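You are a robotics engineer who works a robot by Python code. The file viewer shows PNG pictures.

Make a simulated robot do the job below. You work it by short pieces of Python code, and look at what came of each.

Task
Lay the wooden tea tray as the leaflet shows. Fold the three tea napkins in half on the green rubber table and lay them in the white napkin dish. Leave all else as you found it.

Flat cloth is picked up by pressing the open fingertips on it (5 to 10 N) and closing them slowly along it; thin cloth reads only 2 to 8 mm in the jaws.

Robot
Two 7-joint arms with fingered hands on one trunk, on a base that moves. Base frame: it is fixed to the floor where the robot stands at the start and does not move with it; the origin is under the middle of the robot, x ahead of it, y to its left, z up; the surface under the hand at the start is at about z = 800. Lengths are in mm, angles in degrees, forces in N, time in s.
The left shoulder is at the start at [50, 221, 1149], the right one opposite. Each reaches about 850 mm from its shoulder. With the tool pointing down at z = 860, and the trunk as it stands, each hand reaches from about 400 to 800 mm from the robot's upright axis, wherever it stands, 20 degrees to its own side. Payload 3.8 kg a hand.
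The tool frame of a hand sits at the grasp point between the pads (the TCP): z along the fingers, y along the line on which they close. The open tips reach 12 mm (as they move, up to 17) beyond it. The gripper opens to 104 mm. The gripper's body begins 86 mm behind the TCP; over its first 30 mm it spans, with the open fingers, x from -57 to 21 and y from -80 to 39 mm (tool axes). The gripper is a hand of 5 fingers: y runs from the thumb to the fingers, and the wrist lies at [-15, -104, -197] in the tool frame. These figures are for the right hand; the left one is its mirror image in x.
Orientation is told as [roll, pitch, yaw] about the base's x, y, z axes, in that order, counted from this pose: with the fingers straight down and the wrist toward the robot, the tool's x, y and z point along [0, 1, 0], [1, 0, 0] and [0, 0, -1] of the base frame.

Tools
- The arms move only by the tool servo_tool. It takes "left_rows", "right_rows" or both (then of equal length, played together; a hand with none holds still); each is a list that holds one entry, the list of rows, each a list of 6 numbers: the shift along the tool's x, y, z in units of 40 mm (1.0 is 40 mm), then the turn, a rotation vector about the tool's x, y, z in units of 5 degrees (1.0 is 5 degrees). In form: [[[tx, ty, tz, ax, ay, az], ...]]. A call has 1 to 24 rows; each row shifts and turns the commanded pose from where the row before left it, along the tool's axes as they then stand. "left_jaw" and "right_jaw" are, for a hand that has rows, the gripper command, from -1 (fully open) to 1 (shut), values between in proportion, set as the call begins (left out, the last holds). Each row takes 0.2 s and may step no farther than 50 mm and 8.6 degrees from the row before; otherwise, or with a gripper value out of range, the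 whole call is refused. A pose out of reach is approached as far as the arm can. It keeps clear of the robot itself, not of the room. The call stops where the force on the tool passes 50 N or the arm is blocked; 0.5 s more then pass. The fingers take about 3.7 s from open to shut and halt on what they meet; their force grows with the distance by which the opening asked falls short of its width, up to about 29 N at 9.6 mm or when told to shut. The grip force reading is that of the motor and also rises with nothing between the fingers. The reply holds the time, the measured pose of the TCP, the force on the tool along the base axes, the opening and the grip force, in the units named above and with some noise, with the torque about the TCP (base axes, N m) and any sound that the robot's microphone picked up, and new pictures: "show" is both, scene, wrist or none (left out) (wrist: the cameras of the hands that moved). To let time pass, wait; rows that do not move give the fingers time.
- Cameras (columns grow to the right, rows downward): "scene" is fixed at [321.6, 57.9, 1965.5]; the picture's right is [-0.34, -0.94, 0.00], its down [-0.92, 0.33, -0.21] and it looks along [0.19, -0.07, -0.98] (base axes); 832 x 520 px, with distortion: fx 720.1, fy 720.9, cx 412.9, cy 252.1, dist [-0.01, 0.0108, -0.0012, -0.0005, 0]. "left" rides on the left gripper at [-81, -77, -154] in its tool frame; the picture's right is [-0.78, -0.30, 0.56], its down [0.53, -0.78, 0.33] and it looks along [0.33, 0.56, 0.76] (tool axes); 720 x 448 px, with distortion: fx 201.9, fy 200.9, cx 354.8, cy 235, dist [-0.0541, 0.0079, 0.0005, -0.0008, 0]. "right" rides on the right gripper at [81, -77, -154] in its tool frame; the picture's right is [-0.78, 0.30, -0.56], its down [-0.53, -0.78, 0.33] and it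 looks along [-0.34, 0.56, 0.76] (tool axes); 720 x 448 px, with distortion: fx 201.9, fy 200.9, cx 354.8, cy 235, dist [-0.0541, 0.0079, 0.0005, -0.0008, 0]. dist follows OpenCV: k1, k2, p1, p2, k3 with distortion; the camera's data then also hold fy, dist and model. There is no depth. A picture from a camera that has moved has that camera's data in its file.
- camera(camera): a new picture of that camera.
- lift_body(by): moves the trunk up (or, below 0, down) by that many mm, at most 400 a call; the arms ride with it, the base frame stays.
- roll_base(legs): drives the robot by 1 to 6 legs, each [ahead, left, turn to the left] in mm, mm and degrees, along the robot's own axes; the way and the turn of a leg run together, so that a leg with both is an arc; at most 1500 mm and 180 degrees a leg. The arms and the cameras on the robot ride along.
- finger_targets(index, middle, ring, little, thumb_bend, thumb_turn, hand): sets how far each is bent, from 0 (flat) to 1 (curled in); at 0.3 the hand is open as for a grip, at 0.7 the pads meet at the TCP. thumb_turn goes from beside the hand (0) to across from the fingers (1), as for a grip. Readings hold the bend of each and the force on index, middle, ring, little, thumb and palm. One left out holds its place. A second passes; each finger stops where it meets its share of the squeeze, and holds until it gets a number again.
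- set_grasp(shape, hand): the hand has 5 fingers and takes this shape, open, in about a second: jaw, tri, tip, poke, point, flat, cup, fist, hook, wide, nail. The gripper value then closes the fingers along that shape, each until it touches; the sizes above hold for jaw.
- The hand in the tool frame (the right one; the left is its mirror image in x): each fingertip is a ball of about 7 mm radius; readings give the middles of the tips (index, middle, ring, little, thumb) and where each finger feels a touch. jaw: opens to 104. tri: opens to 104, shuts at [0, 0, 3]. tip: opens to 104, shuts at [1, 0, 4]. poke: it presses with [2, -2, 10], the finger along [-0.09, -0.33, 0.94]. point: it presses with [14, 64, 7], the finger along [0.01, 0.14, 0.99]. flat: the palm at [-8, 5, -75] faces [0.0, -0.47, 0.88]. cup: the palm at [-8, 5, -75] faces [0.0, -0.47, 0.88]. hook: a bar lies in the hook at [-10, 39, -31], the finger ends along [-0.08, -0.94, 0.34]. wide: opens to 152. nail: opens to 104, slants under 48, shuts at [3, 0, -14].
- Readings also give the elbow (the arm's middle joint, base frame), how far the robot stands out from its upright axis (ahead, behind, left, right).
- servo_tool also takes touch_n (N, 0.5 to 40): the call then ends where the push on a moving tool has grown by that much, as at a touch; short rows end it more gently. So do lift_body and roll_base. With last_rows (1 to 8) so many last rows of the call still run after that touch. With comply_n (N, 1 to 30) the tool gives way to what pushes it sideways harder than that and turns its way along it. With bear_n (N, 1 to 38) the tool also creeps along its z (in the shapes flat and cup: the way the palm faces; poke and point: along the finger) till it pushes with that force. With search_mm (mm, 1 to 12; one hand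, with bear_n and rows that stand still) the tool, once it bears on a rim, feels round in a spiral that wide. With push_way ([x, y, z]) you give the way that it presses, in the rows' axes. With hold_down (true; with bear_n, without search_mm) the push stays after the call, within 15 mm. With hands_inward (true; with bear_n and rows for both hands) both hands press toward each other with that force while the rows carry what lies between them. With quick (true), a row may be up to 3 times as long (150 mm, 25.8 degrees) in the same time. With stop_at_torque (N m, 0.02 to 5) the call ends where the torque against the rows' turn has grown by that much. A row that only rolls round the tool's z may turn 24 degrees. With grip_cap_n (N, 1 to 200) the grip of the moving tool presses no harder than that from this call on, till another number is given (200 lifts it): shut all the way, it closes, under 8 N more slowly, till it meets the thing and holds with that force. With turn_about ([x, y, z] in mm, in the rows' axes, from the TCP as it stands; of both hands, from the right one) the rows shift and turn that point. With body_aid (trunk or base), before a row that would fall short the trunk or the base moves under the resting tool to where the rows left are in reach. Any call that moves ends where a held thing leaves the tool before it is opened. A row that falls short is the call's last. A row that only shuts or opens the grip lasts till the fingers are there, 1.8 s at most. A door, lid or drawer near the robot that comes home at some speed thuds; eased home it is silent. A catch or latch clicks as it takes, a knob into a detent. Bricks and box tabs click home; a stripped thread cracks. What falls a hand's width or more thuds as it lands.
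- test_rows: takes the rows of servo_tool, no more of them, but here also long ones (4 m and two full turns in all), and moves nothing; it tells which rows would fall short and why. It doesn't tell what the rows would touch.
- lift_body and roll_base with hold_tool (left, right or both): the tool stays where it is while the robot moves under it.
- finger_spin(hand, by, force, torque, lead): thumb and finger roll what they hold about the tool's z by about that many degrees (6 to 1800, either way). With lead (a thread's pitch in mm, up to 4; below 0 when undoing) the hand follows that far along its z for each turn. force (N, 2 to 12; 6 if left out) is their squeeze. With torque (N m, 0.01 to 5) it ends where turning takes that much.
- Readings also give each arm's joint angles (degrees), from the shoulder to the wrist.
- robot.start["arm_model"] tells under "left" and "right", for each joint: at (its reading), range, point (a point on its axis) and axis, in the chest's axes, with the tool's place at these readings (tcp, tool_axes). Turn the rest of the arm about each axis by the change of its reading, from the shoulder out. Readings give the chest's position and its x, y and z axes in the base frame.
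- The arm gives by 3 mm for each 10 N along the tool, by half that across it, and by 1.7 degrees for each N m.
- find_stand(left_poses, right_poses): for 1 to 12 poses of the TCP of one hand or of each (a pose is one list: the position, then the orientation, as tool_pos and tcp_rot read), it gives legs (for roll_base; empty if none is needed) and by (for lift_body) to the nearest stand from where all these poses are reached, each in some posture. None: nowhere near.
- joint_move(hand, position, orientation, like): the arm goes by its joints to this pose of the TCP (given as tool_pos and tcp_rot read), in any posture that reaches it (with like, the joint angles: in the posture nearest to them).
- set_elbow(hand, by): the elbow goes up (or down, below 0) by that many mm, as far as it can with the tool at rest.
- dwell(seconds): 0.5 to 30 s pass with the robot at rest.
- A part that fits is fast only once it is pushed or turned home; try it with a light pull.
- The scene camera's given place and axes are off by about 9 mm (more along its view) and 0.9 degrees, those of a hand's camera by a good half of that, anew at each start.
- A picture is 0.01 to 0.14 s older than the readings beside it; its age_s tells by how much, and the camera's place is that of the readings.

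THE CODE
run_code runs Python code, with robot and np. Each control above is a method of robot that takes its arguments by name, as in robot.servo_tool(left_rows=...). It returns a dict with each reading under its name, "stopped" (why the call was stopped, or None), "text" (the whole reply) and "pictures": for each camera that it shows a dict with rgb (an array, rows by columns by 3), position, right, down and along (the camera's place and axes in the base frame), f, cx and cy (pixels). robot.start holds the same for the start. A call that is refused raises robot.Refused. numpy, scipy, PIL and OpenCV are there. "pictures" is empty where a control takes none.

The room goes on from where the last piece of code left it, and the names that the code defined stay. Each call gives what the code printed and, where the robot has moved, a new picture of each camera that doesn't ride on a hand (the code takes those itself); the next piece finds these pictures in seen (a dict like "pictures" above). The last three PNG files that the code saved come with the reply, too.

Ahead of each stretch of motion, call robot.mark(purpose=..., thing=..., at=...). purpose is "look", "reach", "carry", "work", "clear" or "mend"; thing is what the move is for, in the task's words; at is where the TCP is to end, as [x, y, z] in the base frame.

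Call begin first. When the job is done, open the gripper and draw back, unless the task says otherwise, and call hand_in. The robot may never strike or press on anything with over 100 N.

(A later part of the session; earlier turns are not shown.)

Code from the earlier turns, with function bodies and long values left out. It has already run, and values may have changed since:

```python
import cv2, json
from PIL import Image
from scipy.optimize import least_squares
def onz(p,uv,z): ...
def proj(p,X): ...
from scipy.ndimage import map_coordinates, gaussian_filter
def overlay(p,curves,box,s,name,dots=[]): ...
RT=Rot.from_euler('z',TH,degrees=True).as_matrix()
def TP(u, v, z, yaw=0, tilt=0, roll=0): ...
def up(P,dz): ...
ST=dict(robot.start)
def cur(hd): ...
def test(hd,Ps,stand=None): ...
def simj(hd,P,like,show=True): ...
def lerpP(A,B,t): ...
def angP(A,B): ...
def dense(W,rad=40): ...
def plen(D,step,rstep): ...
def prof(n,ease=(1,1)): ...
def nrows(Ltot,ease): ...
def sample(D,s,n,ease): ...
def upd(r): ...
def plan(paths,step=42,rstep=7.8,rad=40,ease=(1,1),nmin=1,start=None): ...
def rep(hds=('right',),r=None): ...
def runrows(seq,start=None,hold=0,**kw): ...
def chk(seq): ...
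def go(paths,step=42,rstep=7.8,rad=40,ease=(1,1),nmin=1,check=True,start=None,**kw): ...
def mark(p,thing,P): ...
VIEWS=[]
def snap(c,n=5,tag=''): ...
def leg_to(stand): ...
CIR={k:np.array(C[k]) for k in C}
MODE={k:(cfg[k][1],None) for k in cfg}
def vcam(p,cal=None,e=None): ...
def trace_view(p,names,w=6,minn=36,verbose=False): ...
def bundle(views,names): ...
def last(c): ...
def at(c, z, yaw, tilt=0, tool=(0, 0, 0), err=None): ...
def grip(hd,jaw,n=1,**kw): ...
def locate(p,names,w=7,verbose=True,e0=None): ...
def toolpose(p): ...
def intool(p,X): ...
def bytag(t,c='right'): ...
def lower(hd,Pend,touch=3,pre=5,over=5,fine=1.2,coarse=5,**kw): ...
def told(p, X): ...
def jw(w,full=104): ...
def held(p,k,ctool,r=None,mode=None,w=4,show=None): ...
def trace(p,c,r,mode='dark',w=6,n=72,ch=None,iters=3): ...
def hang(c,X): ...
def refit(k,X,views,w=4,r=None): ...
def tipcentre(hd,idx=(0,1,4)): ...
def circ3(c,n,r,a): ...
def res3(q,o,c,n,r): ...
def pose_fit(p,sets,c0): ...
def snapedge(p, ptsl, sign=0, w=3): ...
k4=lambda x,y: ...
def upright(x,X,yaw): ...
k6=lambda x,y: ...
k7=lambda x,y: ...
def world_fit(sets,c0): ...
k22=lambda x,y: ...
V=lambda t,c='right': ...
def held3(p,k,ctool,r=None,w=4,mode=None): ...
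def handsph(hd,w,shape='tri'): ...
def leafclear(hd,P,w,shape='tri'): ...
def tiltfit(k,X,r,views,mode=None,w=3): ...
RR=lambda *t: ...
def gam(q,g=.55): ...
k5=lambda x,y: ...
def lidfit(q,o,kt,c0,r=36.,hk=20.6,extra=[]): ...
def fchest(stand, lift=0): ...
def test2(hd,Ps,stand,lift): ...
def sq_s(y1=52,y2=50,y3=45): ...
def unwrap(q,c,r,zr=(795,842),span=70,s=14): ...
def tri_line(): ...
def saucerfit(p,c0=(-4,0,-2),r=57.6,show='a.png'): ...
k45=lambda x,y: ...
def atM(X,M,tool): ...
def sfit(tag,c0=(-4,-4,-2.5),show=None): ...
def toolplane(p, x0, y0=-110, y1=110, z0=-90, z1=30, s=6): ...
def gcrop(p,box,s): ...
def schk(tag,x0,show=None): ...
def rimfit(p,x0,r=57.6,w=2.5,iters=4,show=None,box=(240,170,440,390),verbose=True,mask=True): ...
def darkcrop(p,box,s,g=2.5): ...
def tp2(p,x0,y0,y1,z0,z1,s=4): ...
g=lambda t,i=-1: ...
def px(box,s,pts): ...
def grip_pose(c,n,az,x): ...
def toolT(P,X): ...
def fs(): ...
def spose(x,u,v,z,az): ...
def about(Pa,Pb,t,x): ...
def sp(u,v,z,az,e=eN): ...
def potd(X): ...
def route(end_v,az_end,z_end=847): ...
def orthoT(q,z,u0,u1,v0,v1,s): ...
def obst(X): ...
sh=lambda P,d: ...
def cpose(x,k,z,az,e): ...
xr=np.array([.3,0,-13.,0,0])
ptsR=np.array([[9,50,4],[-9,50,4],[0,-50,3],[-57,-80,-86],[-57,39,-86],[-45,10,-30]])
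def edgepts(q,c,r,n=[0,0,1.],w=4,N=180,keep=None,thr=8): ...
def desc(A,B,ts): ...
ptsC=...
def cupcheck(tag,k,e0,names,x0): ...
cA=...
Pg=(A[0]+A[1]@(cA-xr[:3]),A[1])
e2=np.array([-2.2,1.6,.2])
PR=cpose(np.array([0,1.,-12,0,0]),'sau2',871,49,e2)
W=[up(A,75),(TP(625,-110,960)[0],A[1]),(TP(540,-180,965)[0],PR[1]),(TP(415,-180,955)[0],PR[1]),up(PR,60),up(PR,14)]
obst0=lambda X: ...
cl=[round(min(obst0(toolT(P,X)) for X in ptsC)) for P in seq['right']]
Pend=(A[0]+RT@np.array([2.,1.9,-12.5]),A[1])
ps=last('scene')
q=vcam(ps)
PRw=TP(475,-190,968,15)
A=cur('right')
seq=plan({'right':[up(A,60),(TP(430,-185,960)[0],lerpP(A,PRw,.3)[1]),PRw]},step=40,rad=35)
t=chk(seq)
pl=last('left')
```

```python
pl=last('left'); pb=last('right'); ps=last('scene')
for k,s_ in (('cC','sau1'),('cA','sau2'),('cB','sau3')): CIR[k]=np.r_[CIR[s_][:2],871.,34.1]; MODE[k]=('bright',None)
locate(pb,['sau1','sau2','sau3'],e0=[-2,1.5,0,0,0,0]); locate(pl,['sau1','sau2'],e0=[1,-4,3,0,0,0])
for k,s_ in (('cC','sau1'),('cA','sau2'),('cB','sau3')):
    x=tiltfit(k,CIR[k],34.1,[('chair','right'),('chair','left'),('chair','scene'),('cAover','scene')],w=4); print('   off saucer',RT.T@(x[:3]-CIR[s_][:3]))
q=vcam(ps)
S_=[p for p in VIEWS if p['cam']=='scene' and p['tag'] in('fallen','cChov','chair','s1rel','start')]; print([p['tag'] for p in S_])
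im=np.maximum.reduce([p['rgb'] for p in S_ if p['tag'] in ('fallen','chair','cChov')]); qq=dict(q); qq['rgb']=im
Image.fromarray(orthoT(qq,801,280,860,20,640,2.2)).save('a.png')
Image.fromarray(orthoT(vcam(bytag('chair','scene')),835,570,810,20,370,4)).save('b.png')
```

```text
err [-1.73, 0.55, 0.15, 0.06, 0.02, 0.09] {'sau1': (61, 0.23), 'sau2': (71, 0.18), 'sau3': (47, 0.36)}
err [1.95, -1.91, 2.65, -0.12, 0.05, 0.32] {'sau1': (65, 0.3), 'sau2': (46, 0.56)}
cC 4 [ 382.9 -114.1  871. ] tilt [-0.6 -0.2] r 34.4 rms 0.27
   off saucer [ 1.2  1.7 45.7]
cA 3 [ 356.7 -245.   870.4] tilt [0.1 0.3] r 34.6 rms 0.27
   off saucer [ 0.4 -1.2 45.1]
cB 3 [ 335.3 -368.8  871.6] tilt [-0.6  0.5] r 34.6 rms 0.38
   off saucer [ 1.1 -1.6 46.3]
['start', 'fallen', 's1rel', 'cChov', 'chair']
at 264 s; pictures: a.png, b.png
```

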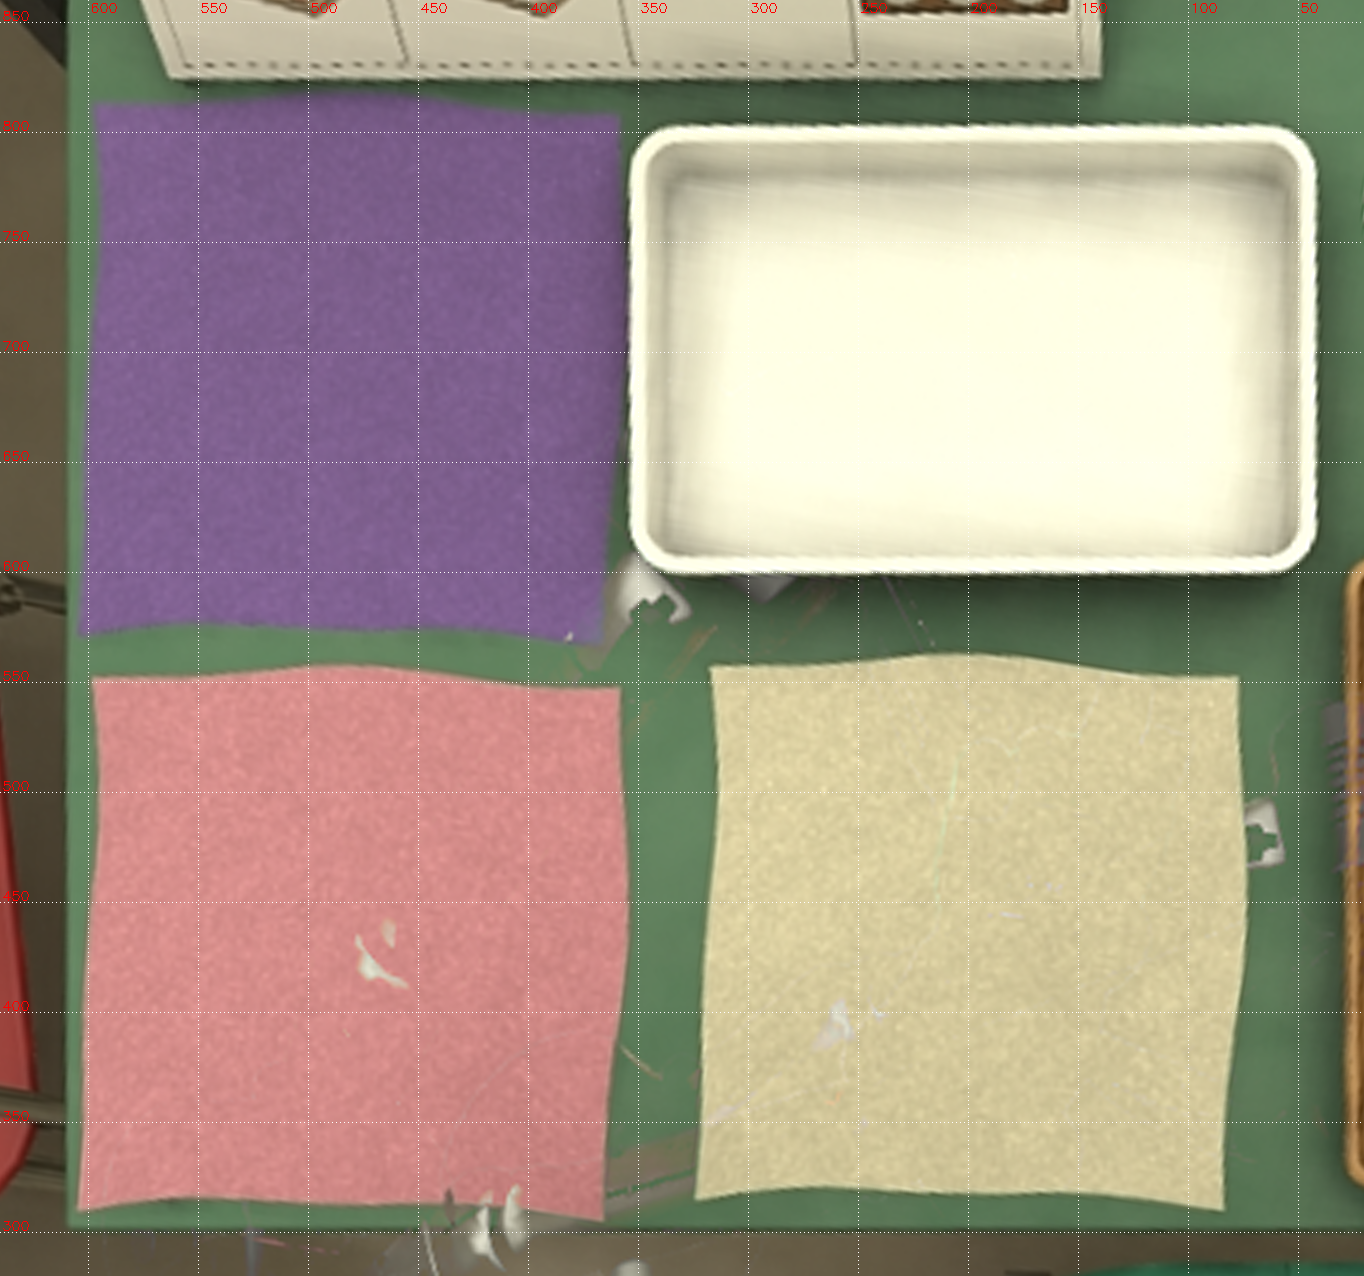

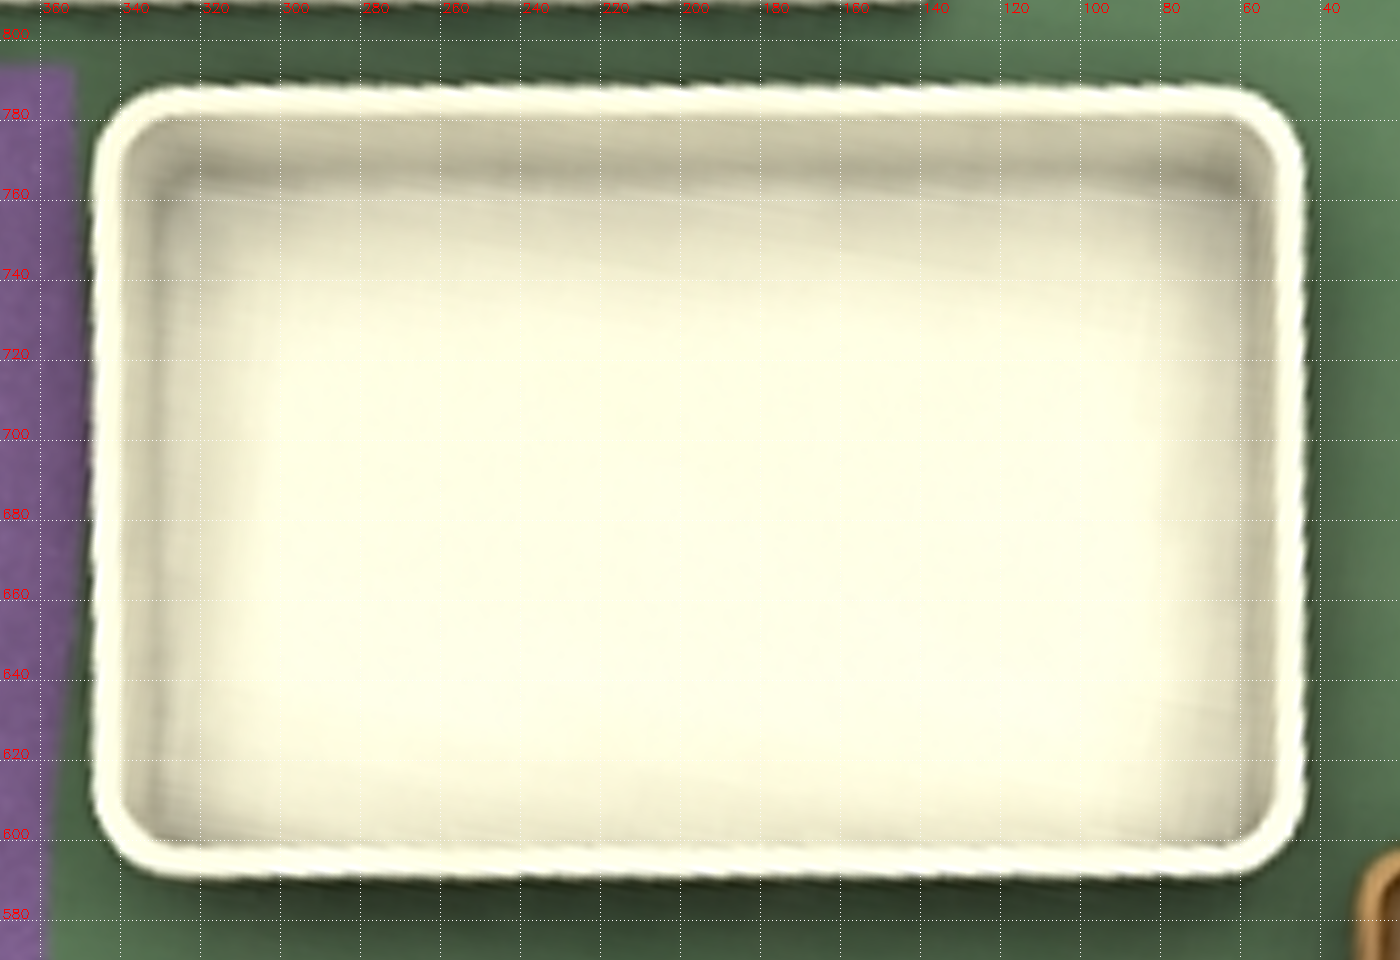

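```python
NAP={'beige':((432.4,95.),(437.5,299.)),'pink':((427.4,376.),(432.5,580.)),'purple':((688.7,378.),(693.7,580.))}
def both(u,vc,z,pitch=1.5,half=102,du=0): return {'right':TP(u-du,vc-half,z,11,pitch),'left':TP(u+du,vc+half,z,-11,pitch)}
stand=(15,335,0)
for nm,(R_,L_) in NAP.items():
    u=(R_[0]+L_[0])/2; vc=(R_[1]+L_[1])/2; us=max(u,555)
    Q=[both(u,vc,850),both(u,vc,810),both(u,vc,880),both(us,vc,930),both(us-115,vc,815,20),both(us-100,vc,900,10),both(600,(vc+196)/2,960,10),both(765,196,955,10),both(765,196,915,15),both(650,196,822,15),both(630,196,880,10)]
    for hd in ('right','left'): print(nm,hd,test(hd,[q_[hd] for q_ in Q],stand).split('\n')[0][:160])
print(leg_to(stand))
```

```text
beige right every row is in reach
beige left every row is in reach
pink right every row is in reach
pink left every row is in reach
purple right every row is in reach
purple left every row is in reach
[-40.772079627463725, 306.75857609514674, -0.1999999999999993]
at 264 s; pictures: scene
```

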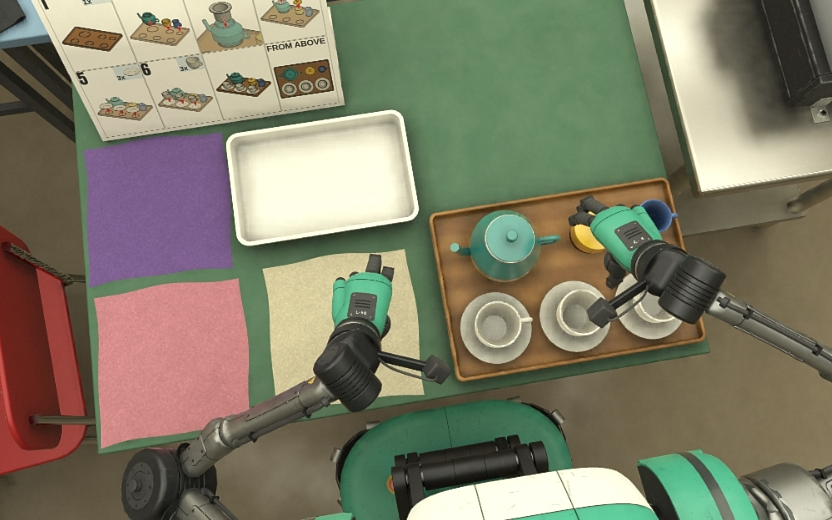

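```python
Q0=both(435,197,850,1.5,102,2.5)
mark('reach','beige napkin',both(435,197,810)['right'])
r=upd(robot.roll_base(legs=[leg_to(stand)])); rep(['right','left'],r); print(ST['robot x, y, heading'],RT.T@np.r_[ST['robot x, y, heading'][:2],0])
print(RT.T@np.array(ST['left_elbow']),RT.T@np.array(ST['right_elbow']))
```

```text
right T [433.2 110.7 968.4  14.6   0.3  -0.1] F [0.4 0.2 0.1] w 88.2 gf 0.1 ff [0.0, 0.0, 0.0, 0.1, 0.0, 0.0] q [49, 81, -36, 138, 65, -70, 42]
left T [399.6 436.1 955.7 -15.1   0.3   0.1] F [ 0.2 -0.1 -0.2] w 89.5 gf 0.1 ff [0.0, 0.0, 0.0, 0.0, 0.0, 0.1] q [44, 45, -37, 144, 40, -101, 49]
t 266.5 stopped: None {}
[71.2, 322.8, -10.2] [ 13.5 330.3   0. ]
[209.5 745.3 984.1] [ 119.4 -174.7 1118.1]
at 266 s; pictures: scene
```

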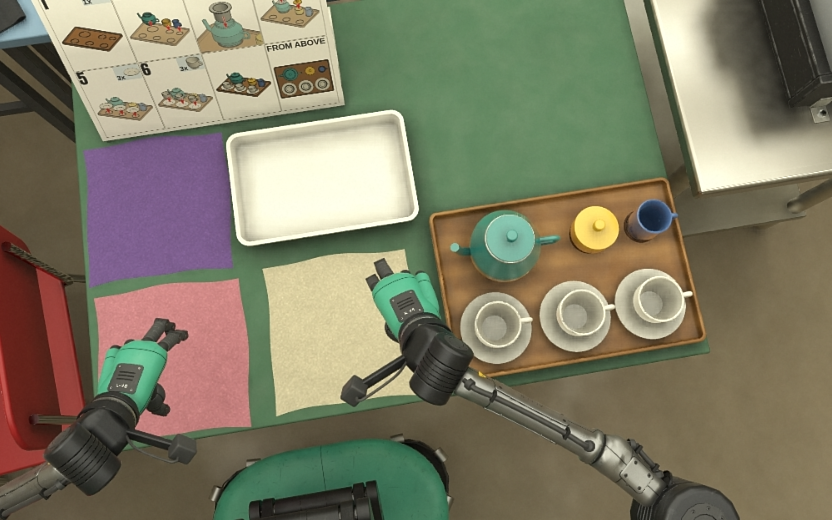

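```python
snap('scene',6,'nap0'); snap('right',4,'nap0'); pb=last('right'); locate(pb,['sau1','cC'],e0=[-2,1.5,0,0,0,0])
Q=both(435,197,842,1.5,102,2.5)
r=go({'right':[Q['right']],'left':[Q['left']]},step=36,right_jaw=jw(40),left_jaw=jw(40))
print(ST['right_fingertips'],ST['left_fingertips'],RT.T@np.array(ST['left_elbow']),RT.T@np.array(ST['right_elbow']))
snap('right',5,'b_hov'); snap('left',5,'b_hov'); snap('scene',5,'b_hov')
Image.fromarray(last('right')['rgb']).resize((1440,896),Image.BICUBIC).save('a.png'); Image.fromarray(last('left')['rgb']).resize((1440,896),Image.BICUBIC).save('b.png')
```

```text
err [-4.45, -1.12, 0.82, 0.41, -0.56, -0.02] {'sau1': (52, 0.62), 'cC': (70, 0.42)}
right T [432.6  93.9 841.5  11.1   1.5  -0.2] F [0.4 0.4 0. ] w 40.8 gf 0.1 ff [0.1, 0.0, 0.0, 0.1, 0.1, 0.0] q [33, 82, -47, 135, 39, -53, 53]
left T [437.  298.1 842.3 -11.2   1.6   0.1] F [0.  0.3 0.1] w 38.6 gf 0.1 ff [0.1, 0.0, 0.0, 0.0, 0.0, 0.1] q [45, 21, -63, 119, 11, -94, 58]
t 268.5 stopped: None {"left joints allow a turn about the tool's z of": [230.0, -40.0], "right joints allow a turn about the tool's z of": [120.0, -220.0]}
[[9.0, 27.1, 3.4], [-9.1, 27.0, 4.2], [-25.0, -7.3, -54.4], [-35.6, -8.2, -61.3], [0.1, -27.9, 3.1]] [[-9.0, 26.2, 3.5], [9.1, 27.0, 4.2], [24.7, -6.7, -55.8], [36.4, -7.5, -62.1], [-0.3, -27.9, 3.4]] [240.8 631.9 930.9] [ 105.4 -175.2 1100.9]
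at 268 s; pictures: scene, a.png, b.png
```

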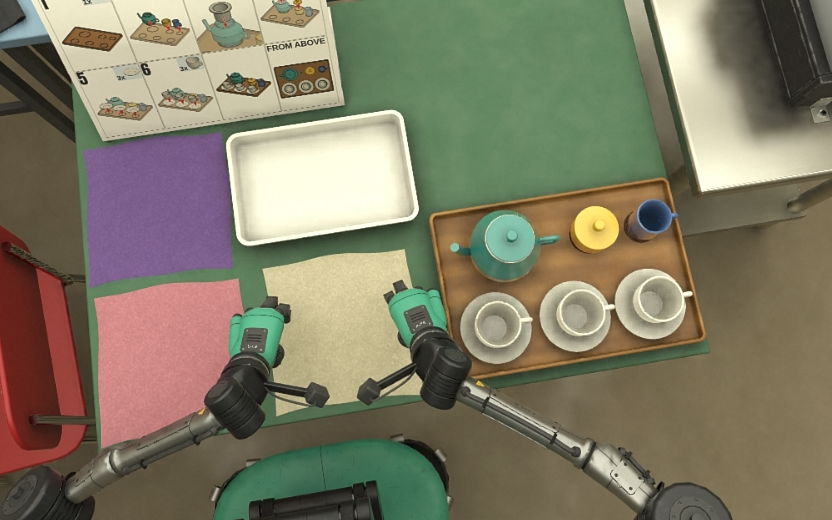

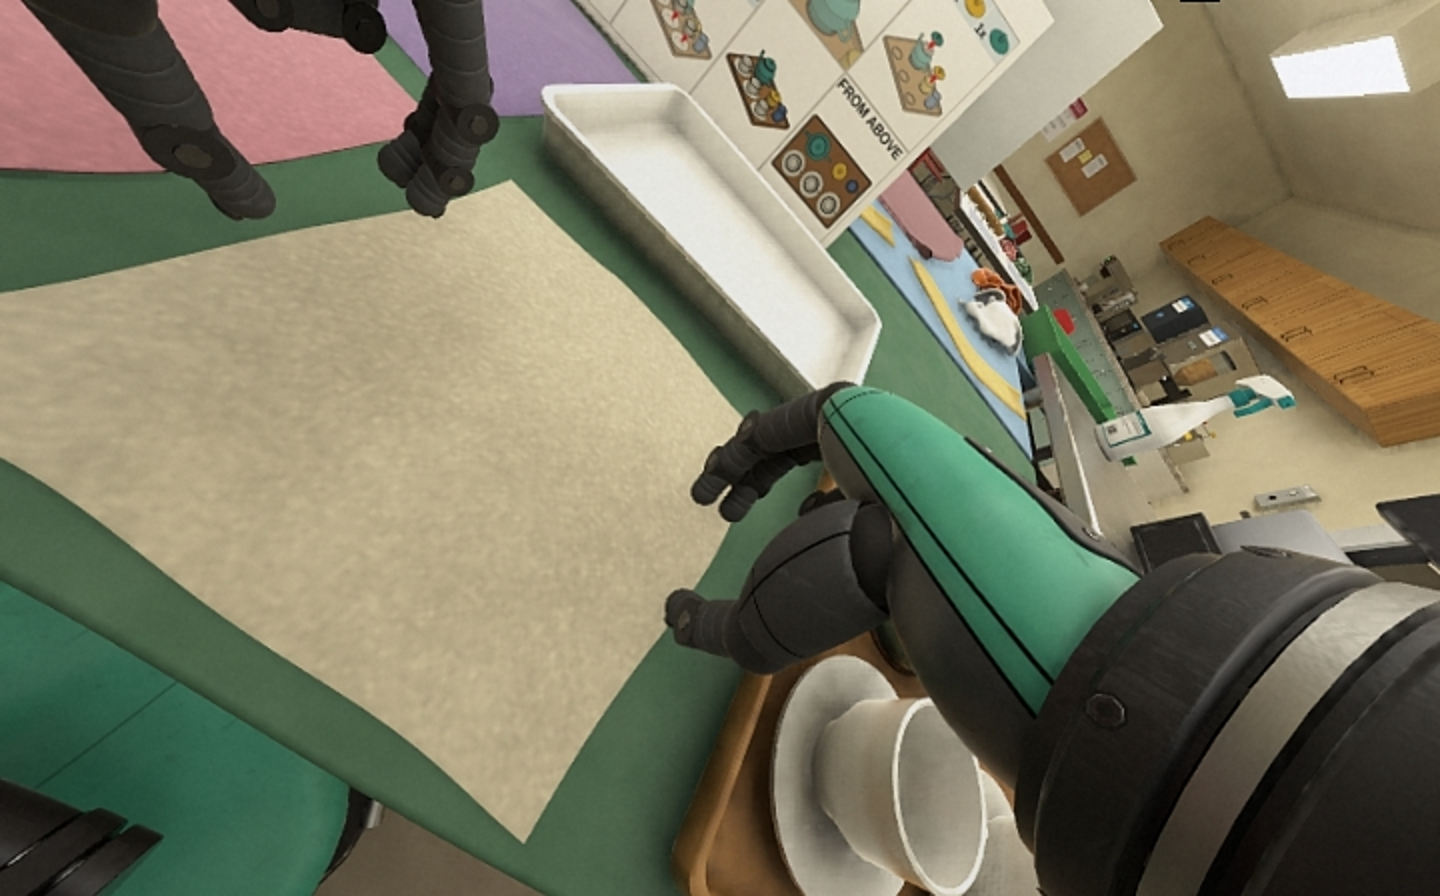

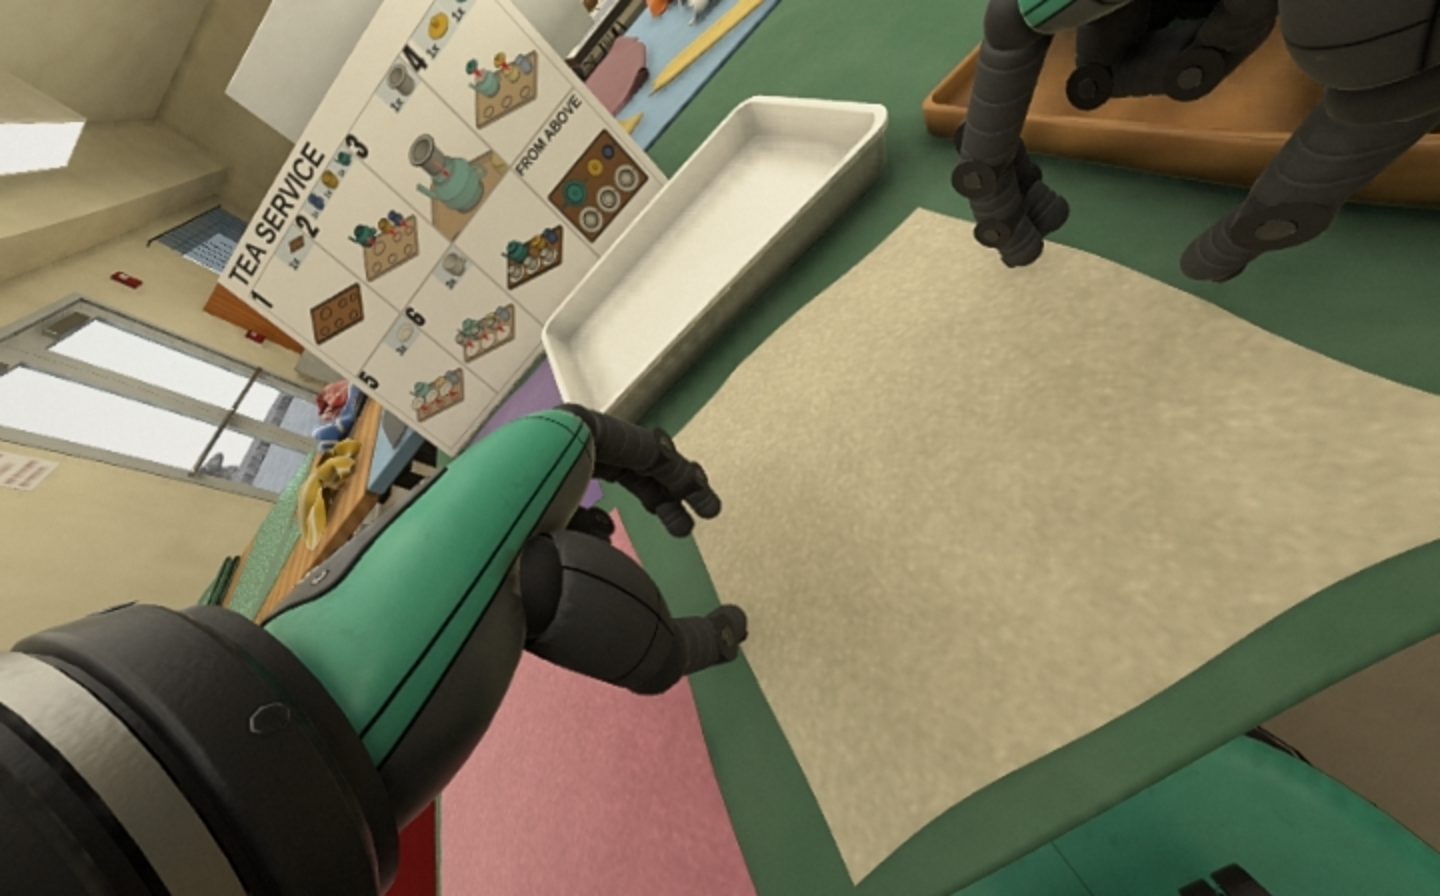

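```python
def notgreen(rgb):
    a=rgb.astype(np.float32)+4; return a[...,0]/a[...,1]      # green table ~0.7; napkins >1
def outline(q,u0,u1,v0,v1,z=801.,s=3):
    us=np.arange(u1,u0,-1/s); vs=np.arange(v1,v0,-1/s); U,V_=np.meshgrid(us,vs,indexing='ij')
    uv=proj(q,np.c_[U.ravel(),V_.ravel(),np.full(U.size,z)]@RT.T).reshape(*U.shape,2).astype(np.float32)
    R_=cv2.remap(q['rgb'][...,0].astype(np.float32),uv[...,0],uv[...,1],cv2.INTER_CUBIC); R_=cv2.GaussianBlur(R_,(0,0),1.5)
    h,w=R_.shape; thr=(np.median(R_[h//3:2*h//3,w//3:2*w//3])+np.median(np.r_[R_[:4].ravel(),R_[:,:4].ravel(),R_[:,-4:].ravel()]))/2
    m=(R_>thr).astype(np.uint8); m=cv2.morphologyEx(m,cv2.MORPH_OPEN,np.ones((5,5)))
    c=max(cv2.findContours(m,cv2.RETR_EXTERNAL,cv2.CHAIN_APPROX_NONE)[0],key=cv2.contourArea)[:,0].astype(float)
    from scipy.ndimage import gaussian_filter1d
    c=gaussian_filter1d(c,3,axis=0,mode='wrap')[::6]; return np.c_[u1-c[:,1]/s,v1-c[:,0]/s,np.full(len(c),z)]
qs=vcam(bytag('start','scene')); Image.fromarray(orthoT(qs,801,280,860,20,640,1.5)).save('c.png')
qm=dict(vcam(bytag('chair','scene'))); qm['rgb']=np.median([bytag(t,'scene')['rgb'] for t in ('fallen','start','nap0','cChov','b_hov')],axis=0).astype(np.uint8)
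OB=outline(qm,304,570,62,335); print(len(OB),OB.min(0),OB.max(0))
def locout(p,O,e0,w=7,show=None):
    e=np.array(e0,float); Ow=O@RT.T; g=notgreen(p['rgb']); lum=p['rgb'].astype(float).mean(2); H,W_=g.shape
    for it in range(4):
        q=vcam(p,None,e); uv=proj(q,Ow); T_=np.roll(uv,-2,0)-np.roll(uv,2,0); nn=np.c_[T_[:,1],-T_[:,0]]; nn/=np.linalg.norm(nn,axis=1)[:,None]+1e-9
        s=np.arange(-w-2,w+2.01,.2); I=[];D=[]
        for i,(u,d) in enumerate(zip(uv,nn)):
            if not(12<u[0]<W_-12 and 12<u[1]<H-12) or (Ow[i]-q['position'])@q['along']<20: continue
            L=u+s[:,None]*d; c=[L[:,1],L[:,0]]; v=map_coordinates(g,c,order=1); a,b=v[:6].mean(),v[-6:].mean()
            if min(a,b)>.8 or max(a,b)<.97: continue
            R_=map_coordinates(p['rgb'][...,0].astype(float),c,order=1); ra,rb=R_[:6].mean(),R_[-6:].mean()
            if max(ra,rb)<min(ra,rb)+22: continue
            k=np.nonzero(np.diff(np.sign(R_-(ra+rb)/2)))[0]
            if len(k)!=1: continue
            I.append(i); D.append(L[k[0]]+.1*d)
        I=np.array(I); D=np.array(D); N=nn[I]
        S=least_squares(lambda e:np.r_[((proj(vcam(p,None,e),Ow[I])-D)*N).sum(1)/3,(e[3:]-np.array(e0)[3:])/.3],e,loss='cauchy',f_scale=.3); e=S.x; w=max(3,w*.6)
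    p['err']=e; print(p['cam'],len(I),'err',np.round(e,2),'T',RT.T@e[:3],'mad px',round(3*np.median(abs(S.fun)),2))
    if show: overlay(vcam(p),[Ow],(0,0,720,448),2,show,[D])
    return e
eR=locout(last('right'),OB,[-3,0,0,0,0,0],w=9,show='a.png'); eL=locout(last('left'),OB,[1,-3,2,0,0,0],w=9,show='b.png')
def midu(O,v):
    k=abs(O[:,1]-v)<4; u=O[k,0]; m=u.mean(); return u[u<m].mean(),u[u>m].mean(),(u[u<m].mean()+u[u>m].mean())/2
for v in (95,100,150,200,250,295,300): print(v,np.round(midu(OB,v),1))
```

```text
648 [310.7  74.3 801. ] [562.7 323.8 801. ]
right 286 err [-2.3  2.7 -2.5  0.   0.1 -0. ] T [-2.8  2.2 -2.5] mad px 0.11
left 268 err [ 2.5 -0.8 -1.1 -0.4  0.3  0.3] T [ 2.5 -0.3 -1.1] mad px 0.11
95 [356.5 492.4 424.4]
100 [359.  493.7 426.3]
150 [330.5 557.3 443.9]
200 [318.3 562.4 440.4]
250 [320.5 559.1 439.8]
295 [319.2 557.5 438.4]
300 [318.9 557.5 438.2]
at 268 s; pictures: c.png, a.png, b.png
```

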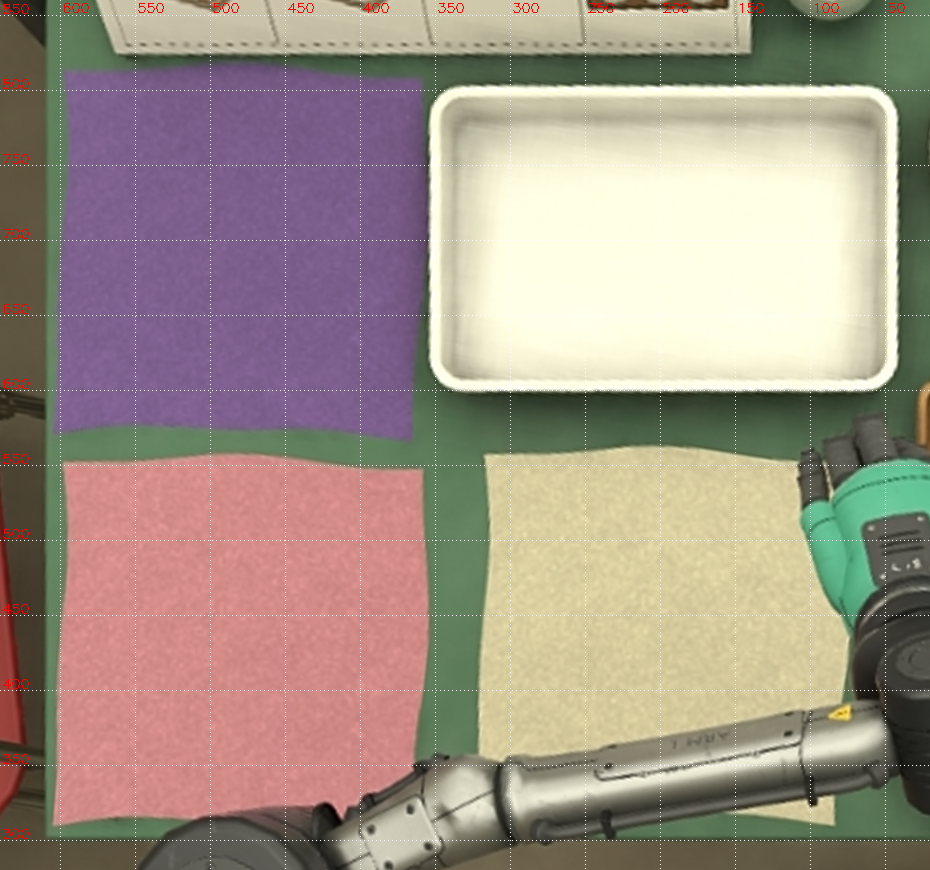

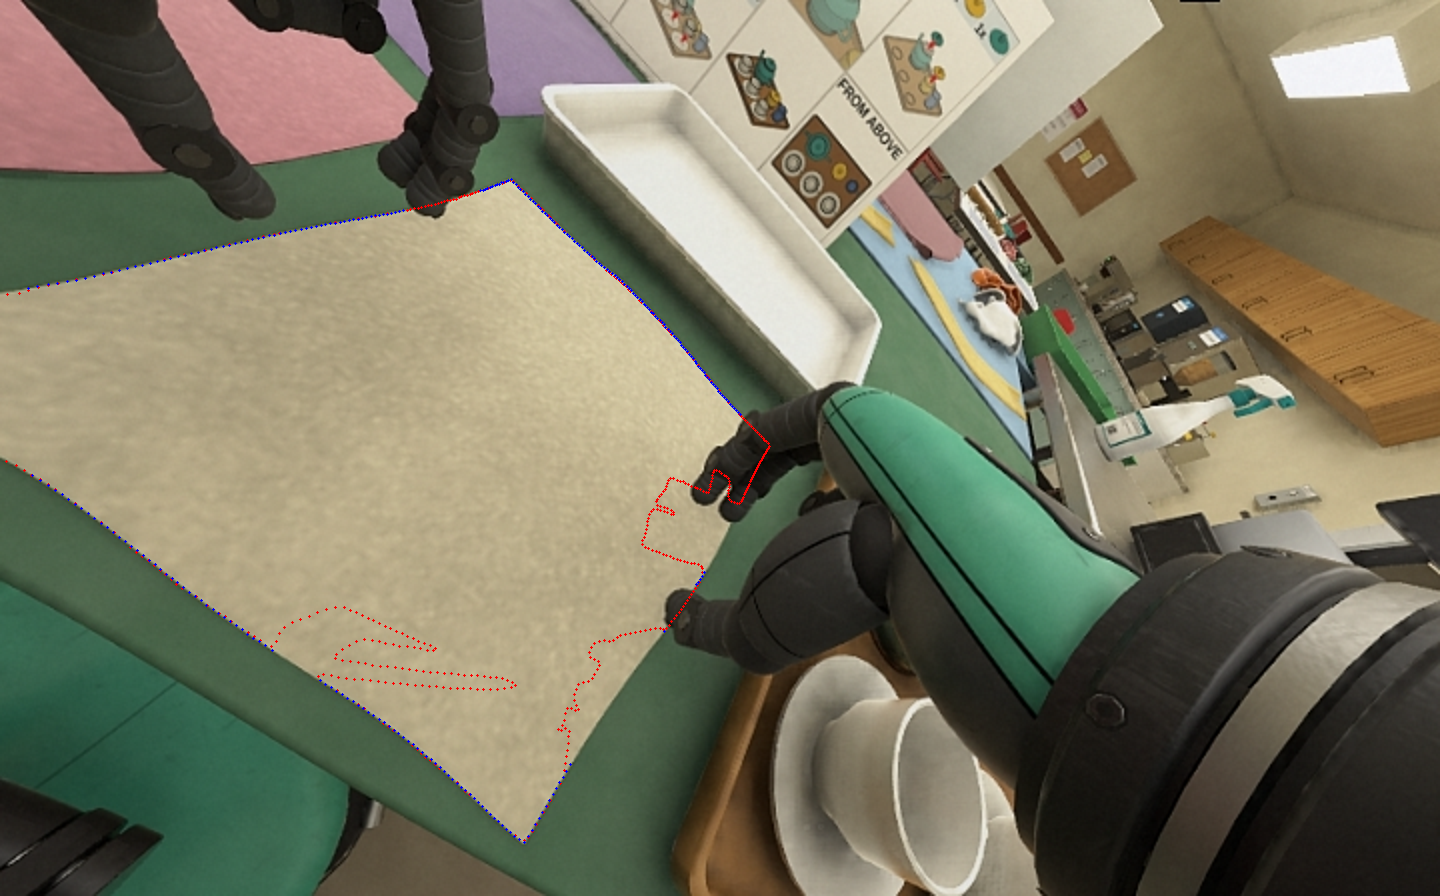

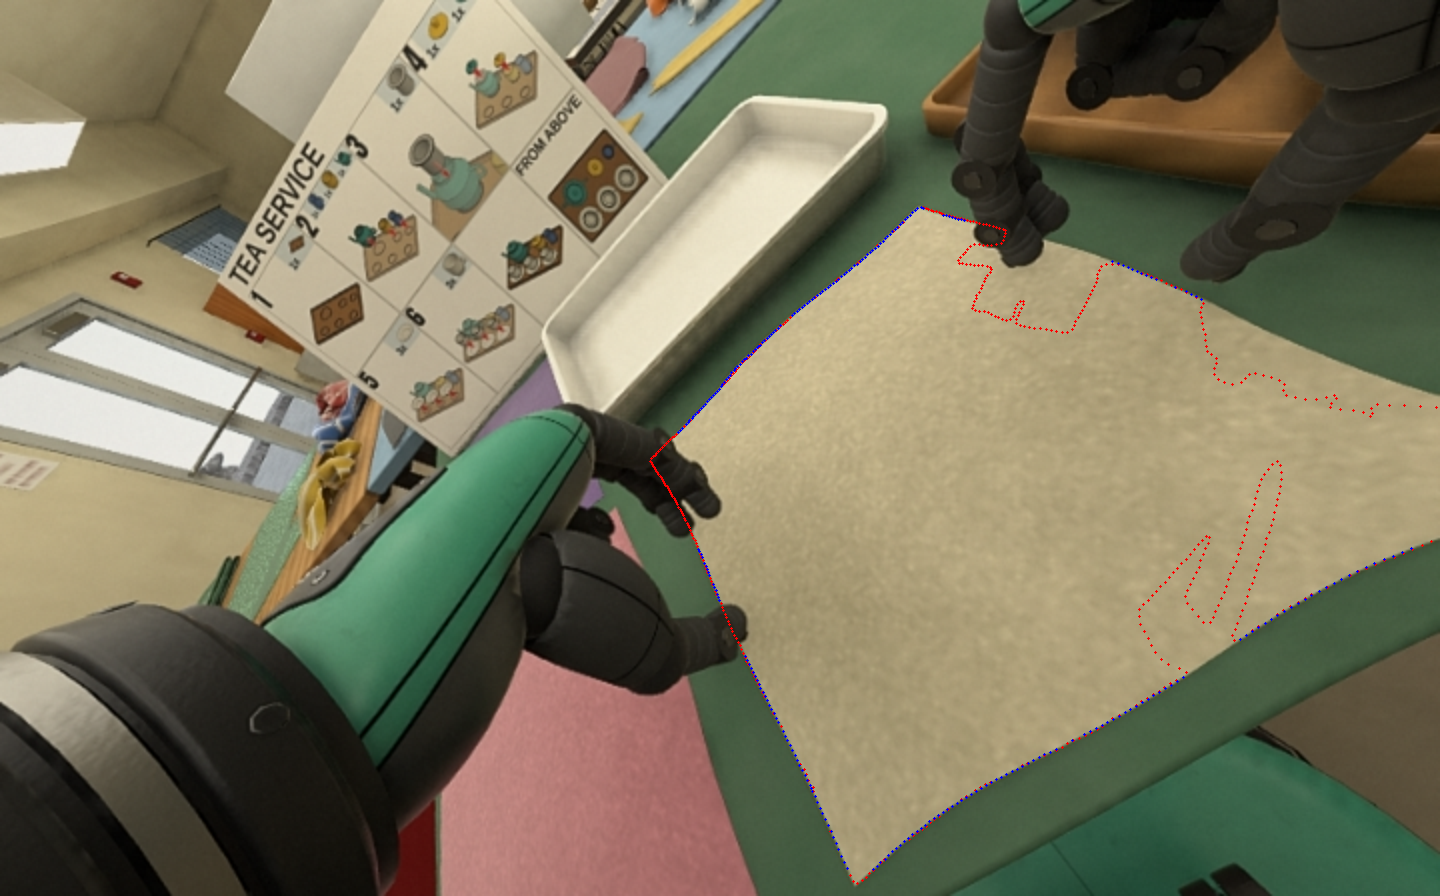

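```python
ER={'right':RT.T@eR[:3],'left':RT.T@eL[:3]}
def NP(hd,u,v,z,pitch=1.,yaw=11,roll=0):
    s=1 if hd=='right' else -1; e=ER[hd]; return TP(u-e[0],v-e[1],z-e[2],s*yaw,pitch,roll)
def fs2():
    for hd in ('right','left'): print(' ',hd,'true',np.round(RT.T@cur(hd)[0]+ER[hd],1),'F',ST[hd+'_wrist_force'],'w',ST[hd+'_width'],'ff',ST[hd+'_finger forces'],'tips',[ST[hd+'_fingertips'][i] for i in (0,1,4)])
def views(tag,n=4):
    for c in ('right','left','scene'): snap(c,n,tag)
    Image.fromarray(last('right')['rgb']).resize((1440,896),Image.BICUBIC).save('a.png'); Image.fromarray(last('left')['rgb']).resize((1440,896),Image.BICUBIC).save('b.png')
PP={'right':NP('right',434,92,816),'left':NP('left',439.5,302,816)}
mark('reach','beige napkin',PP['right'])
r=runrows({hd:desc(cur(hd),PP[hd],(.35,.7,.92,1)) for hd in PP})
r=upd(robot.servo_tool(right_rows=[[[0]*6]*3],left_rows=[[[0]*6]*3],bear_n=7)); print(r['stopped'],r['t']); fs2()
views('b_press')
```

```text
right T [436.6  90.  818.7  11.1   1.    0. ] F [0.4 0.5 0.3] w 40.8 gf 0.0 ff [0.0, 0.1, 0.0, 0.0, 0.0, 0.0] q [32, 80, -48, 132, 37, -52, 52]
left T [437.3 303.1 816.8 -10.7   1.    0.1] F [0.  0.2 0.3] w 38.8 gf 0.0 ff [0.0, 0.1, 0.0, 0.1, 0.1, 0.0] q [43, 23, -65, 118, 10, -90, 59]
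t 269.6 stopped: None {"left joints allow a turn about the tool's z of": [230.0, -40.0], "right joints allow a turn about the tool's z of": [70.0, -210.0]}
None 270.6
  right true [433.6  92.6 811.4] F [0.1, -0.1, 6.7] w 40.8 ff [0.0, 0.0, 0.0, 0.0, 0.1, 0.1] tips [[9.0, 27.1, 3.4], [-9.1, 27.0, 4.2], [-1.9, -26.8, 2.2]]
  left true [439.6 302.1 809.1] F [-0.1, 0.2, 5.1] w 39.0 ff [0.1, 0.0, 0.1, 0.0, 0.0, 0.0] tips [[-9.0, 26.2, 3.5], [9.1, 27.0, 4.2], [-0.3, -27.9, 3.4]]
at 271 s; pictures: scene, a.png, b.png
```

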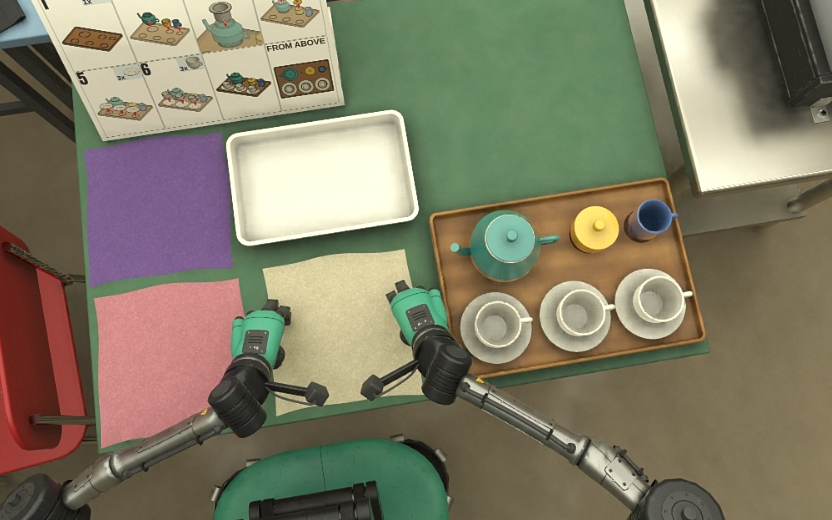

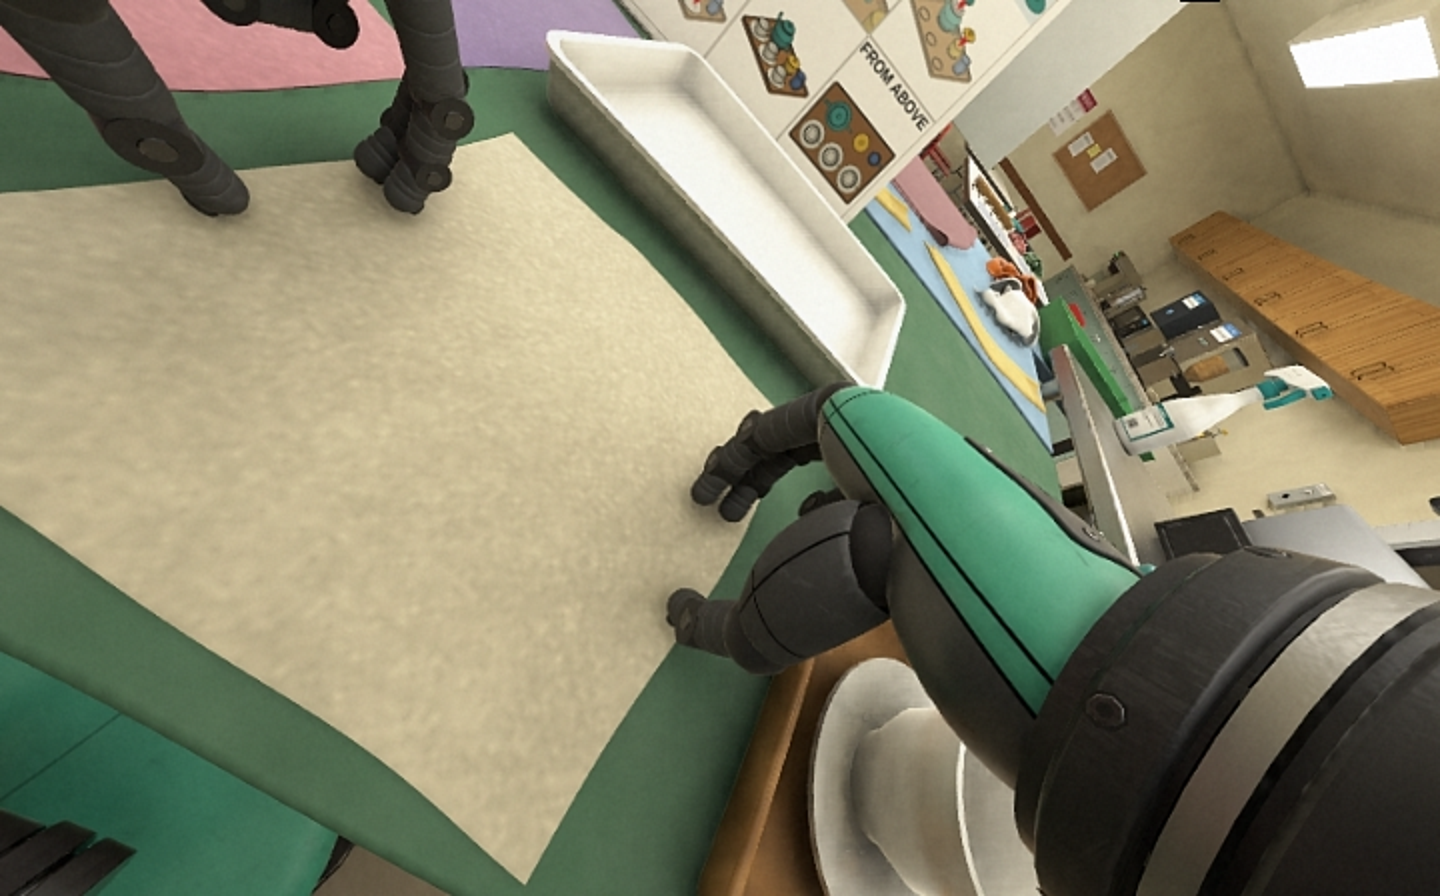

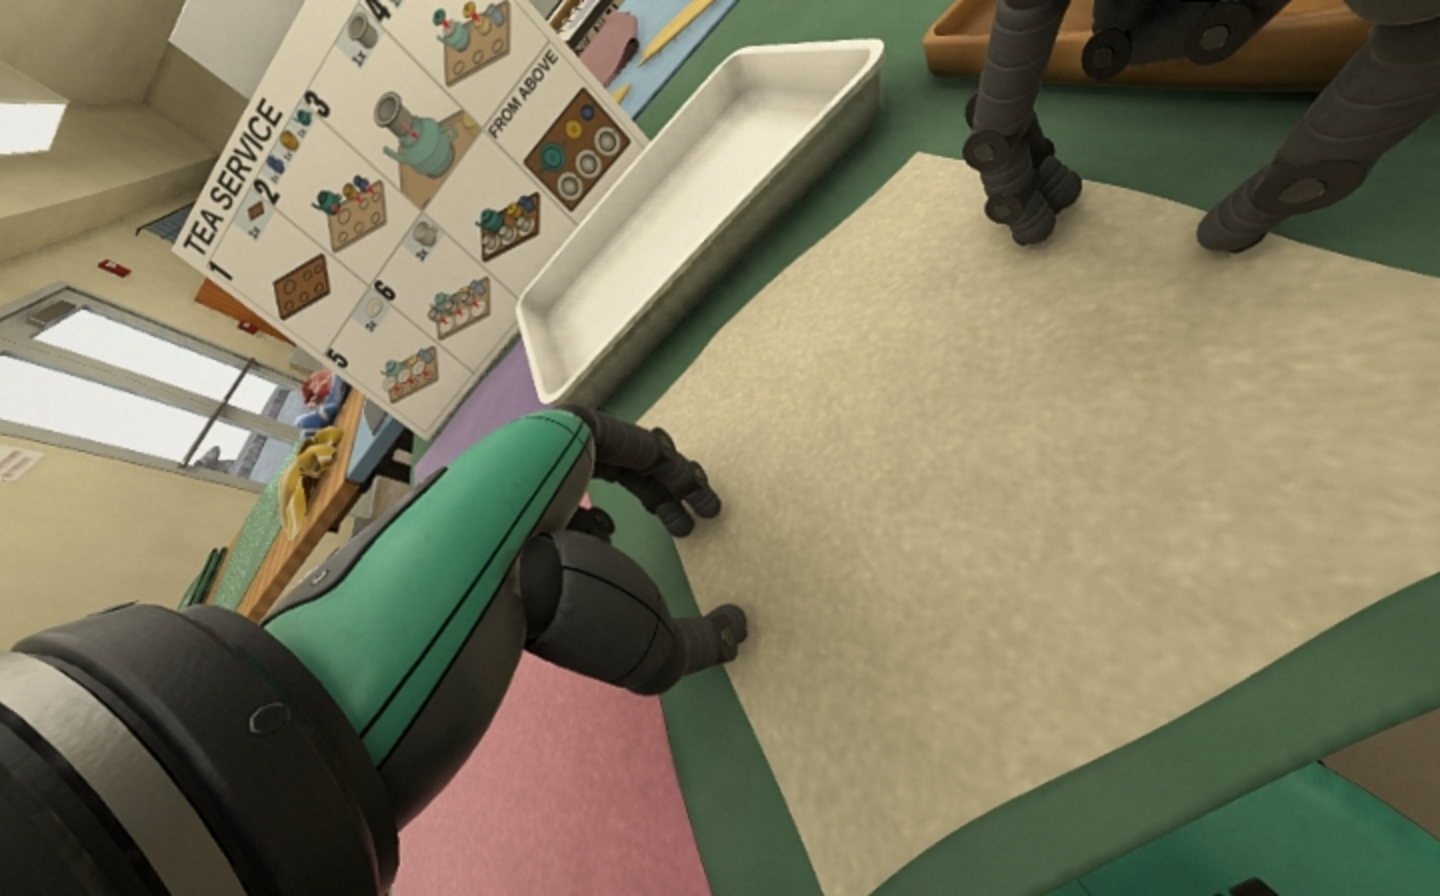

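```python
mark('work','beige napkin',cur('right'))
r=upd(robot.servo_tool(right_rows=[[[0]*6]*9],left_rows=[[[0]*6]*9],right_jaw=1,left_jaw=1,bear_n=7,grip_cap_n=14)); print(r['stopped'],r['t']); fs2(); print(ST['right_grasp_force'],ST['left_grasp_force'])
views('b_pinch')
```

```text
stopped in row 1 (left hand): the held thing left the tool; the commanded pose is now the measured one 273.2
  right true [435.2  93.4 811.1] F [0.4, 0.3, 0.2] w 1.8 ff [0.0, 0.1, 0.0, 0.1, 0.0, 0.0] tips [[4.7, -1.9, 1.8], [-11.5, -5.9, 1.9], [0.1, -11.0, 0.5]]
  left true [438.6 302.  807.6] F [-0.4, 0.3, 1.1] w 0.0 ff [0.1, 0.0, 0.1, 0.0, 0.0, 0.1] tips [[-8.2, -3.3, 2.7], [9.3, -3.7, 1.4], [0.6, -10.6, 1.8]]
13.9 13.7
at 273 s; pictures: scene, a.png, b.png
```

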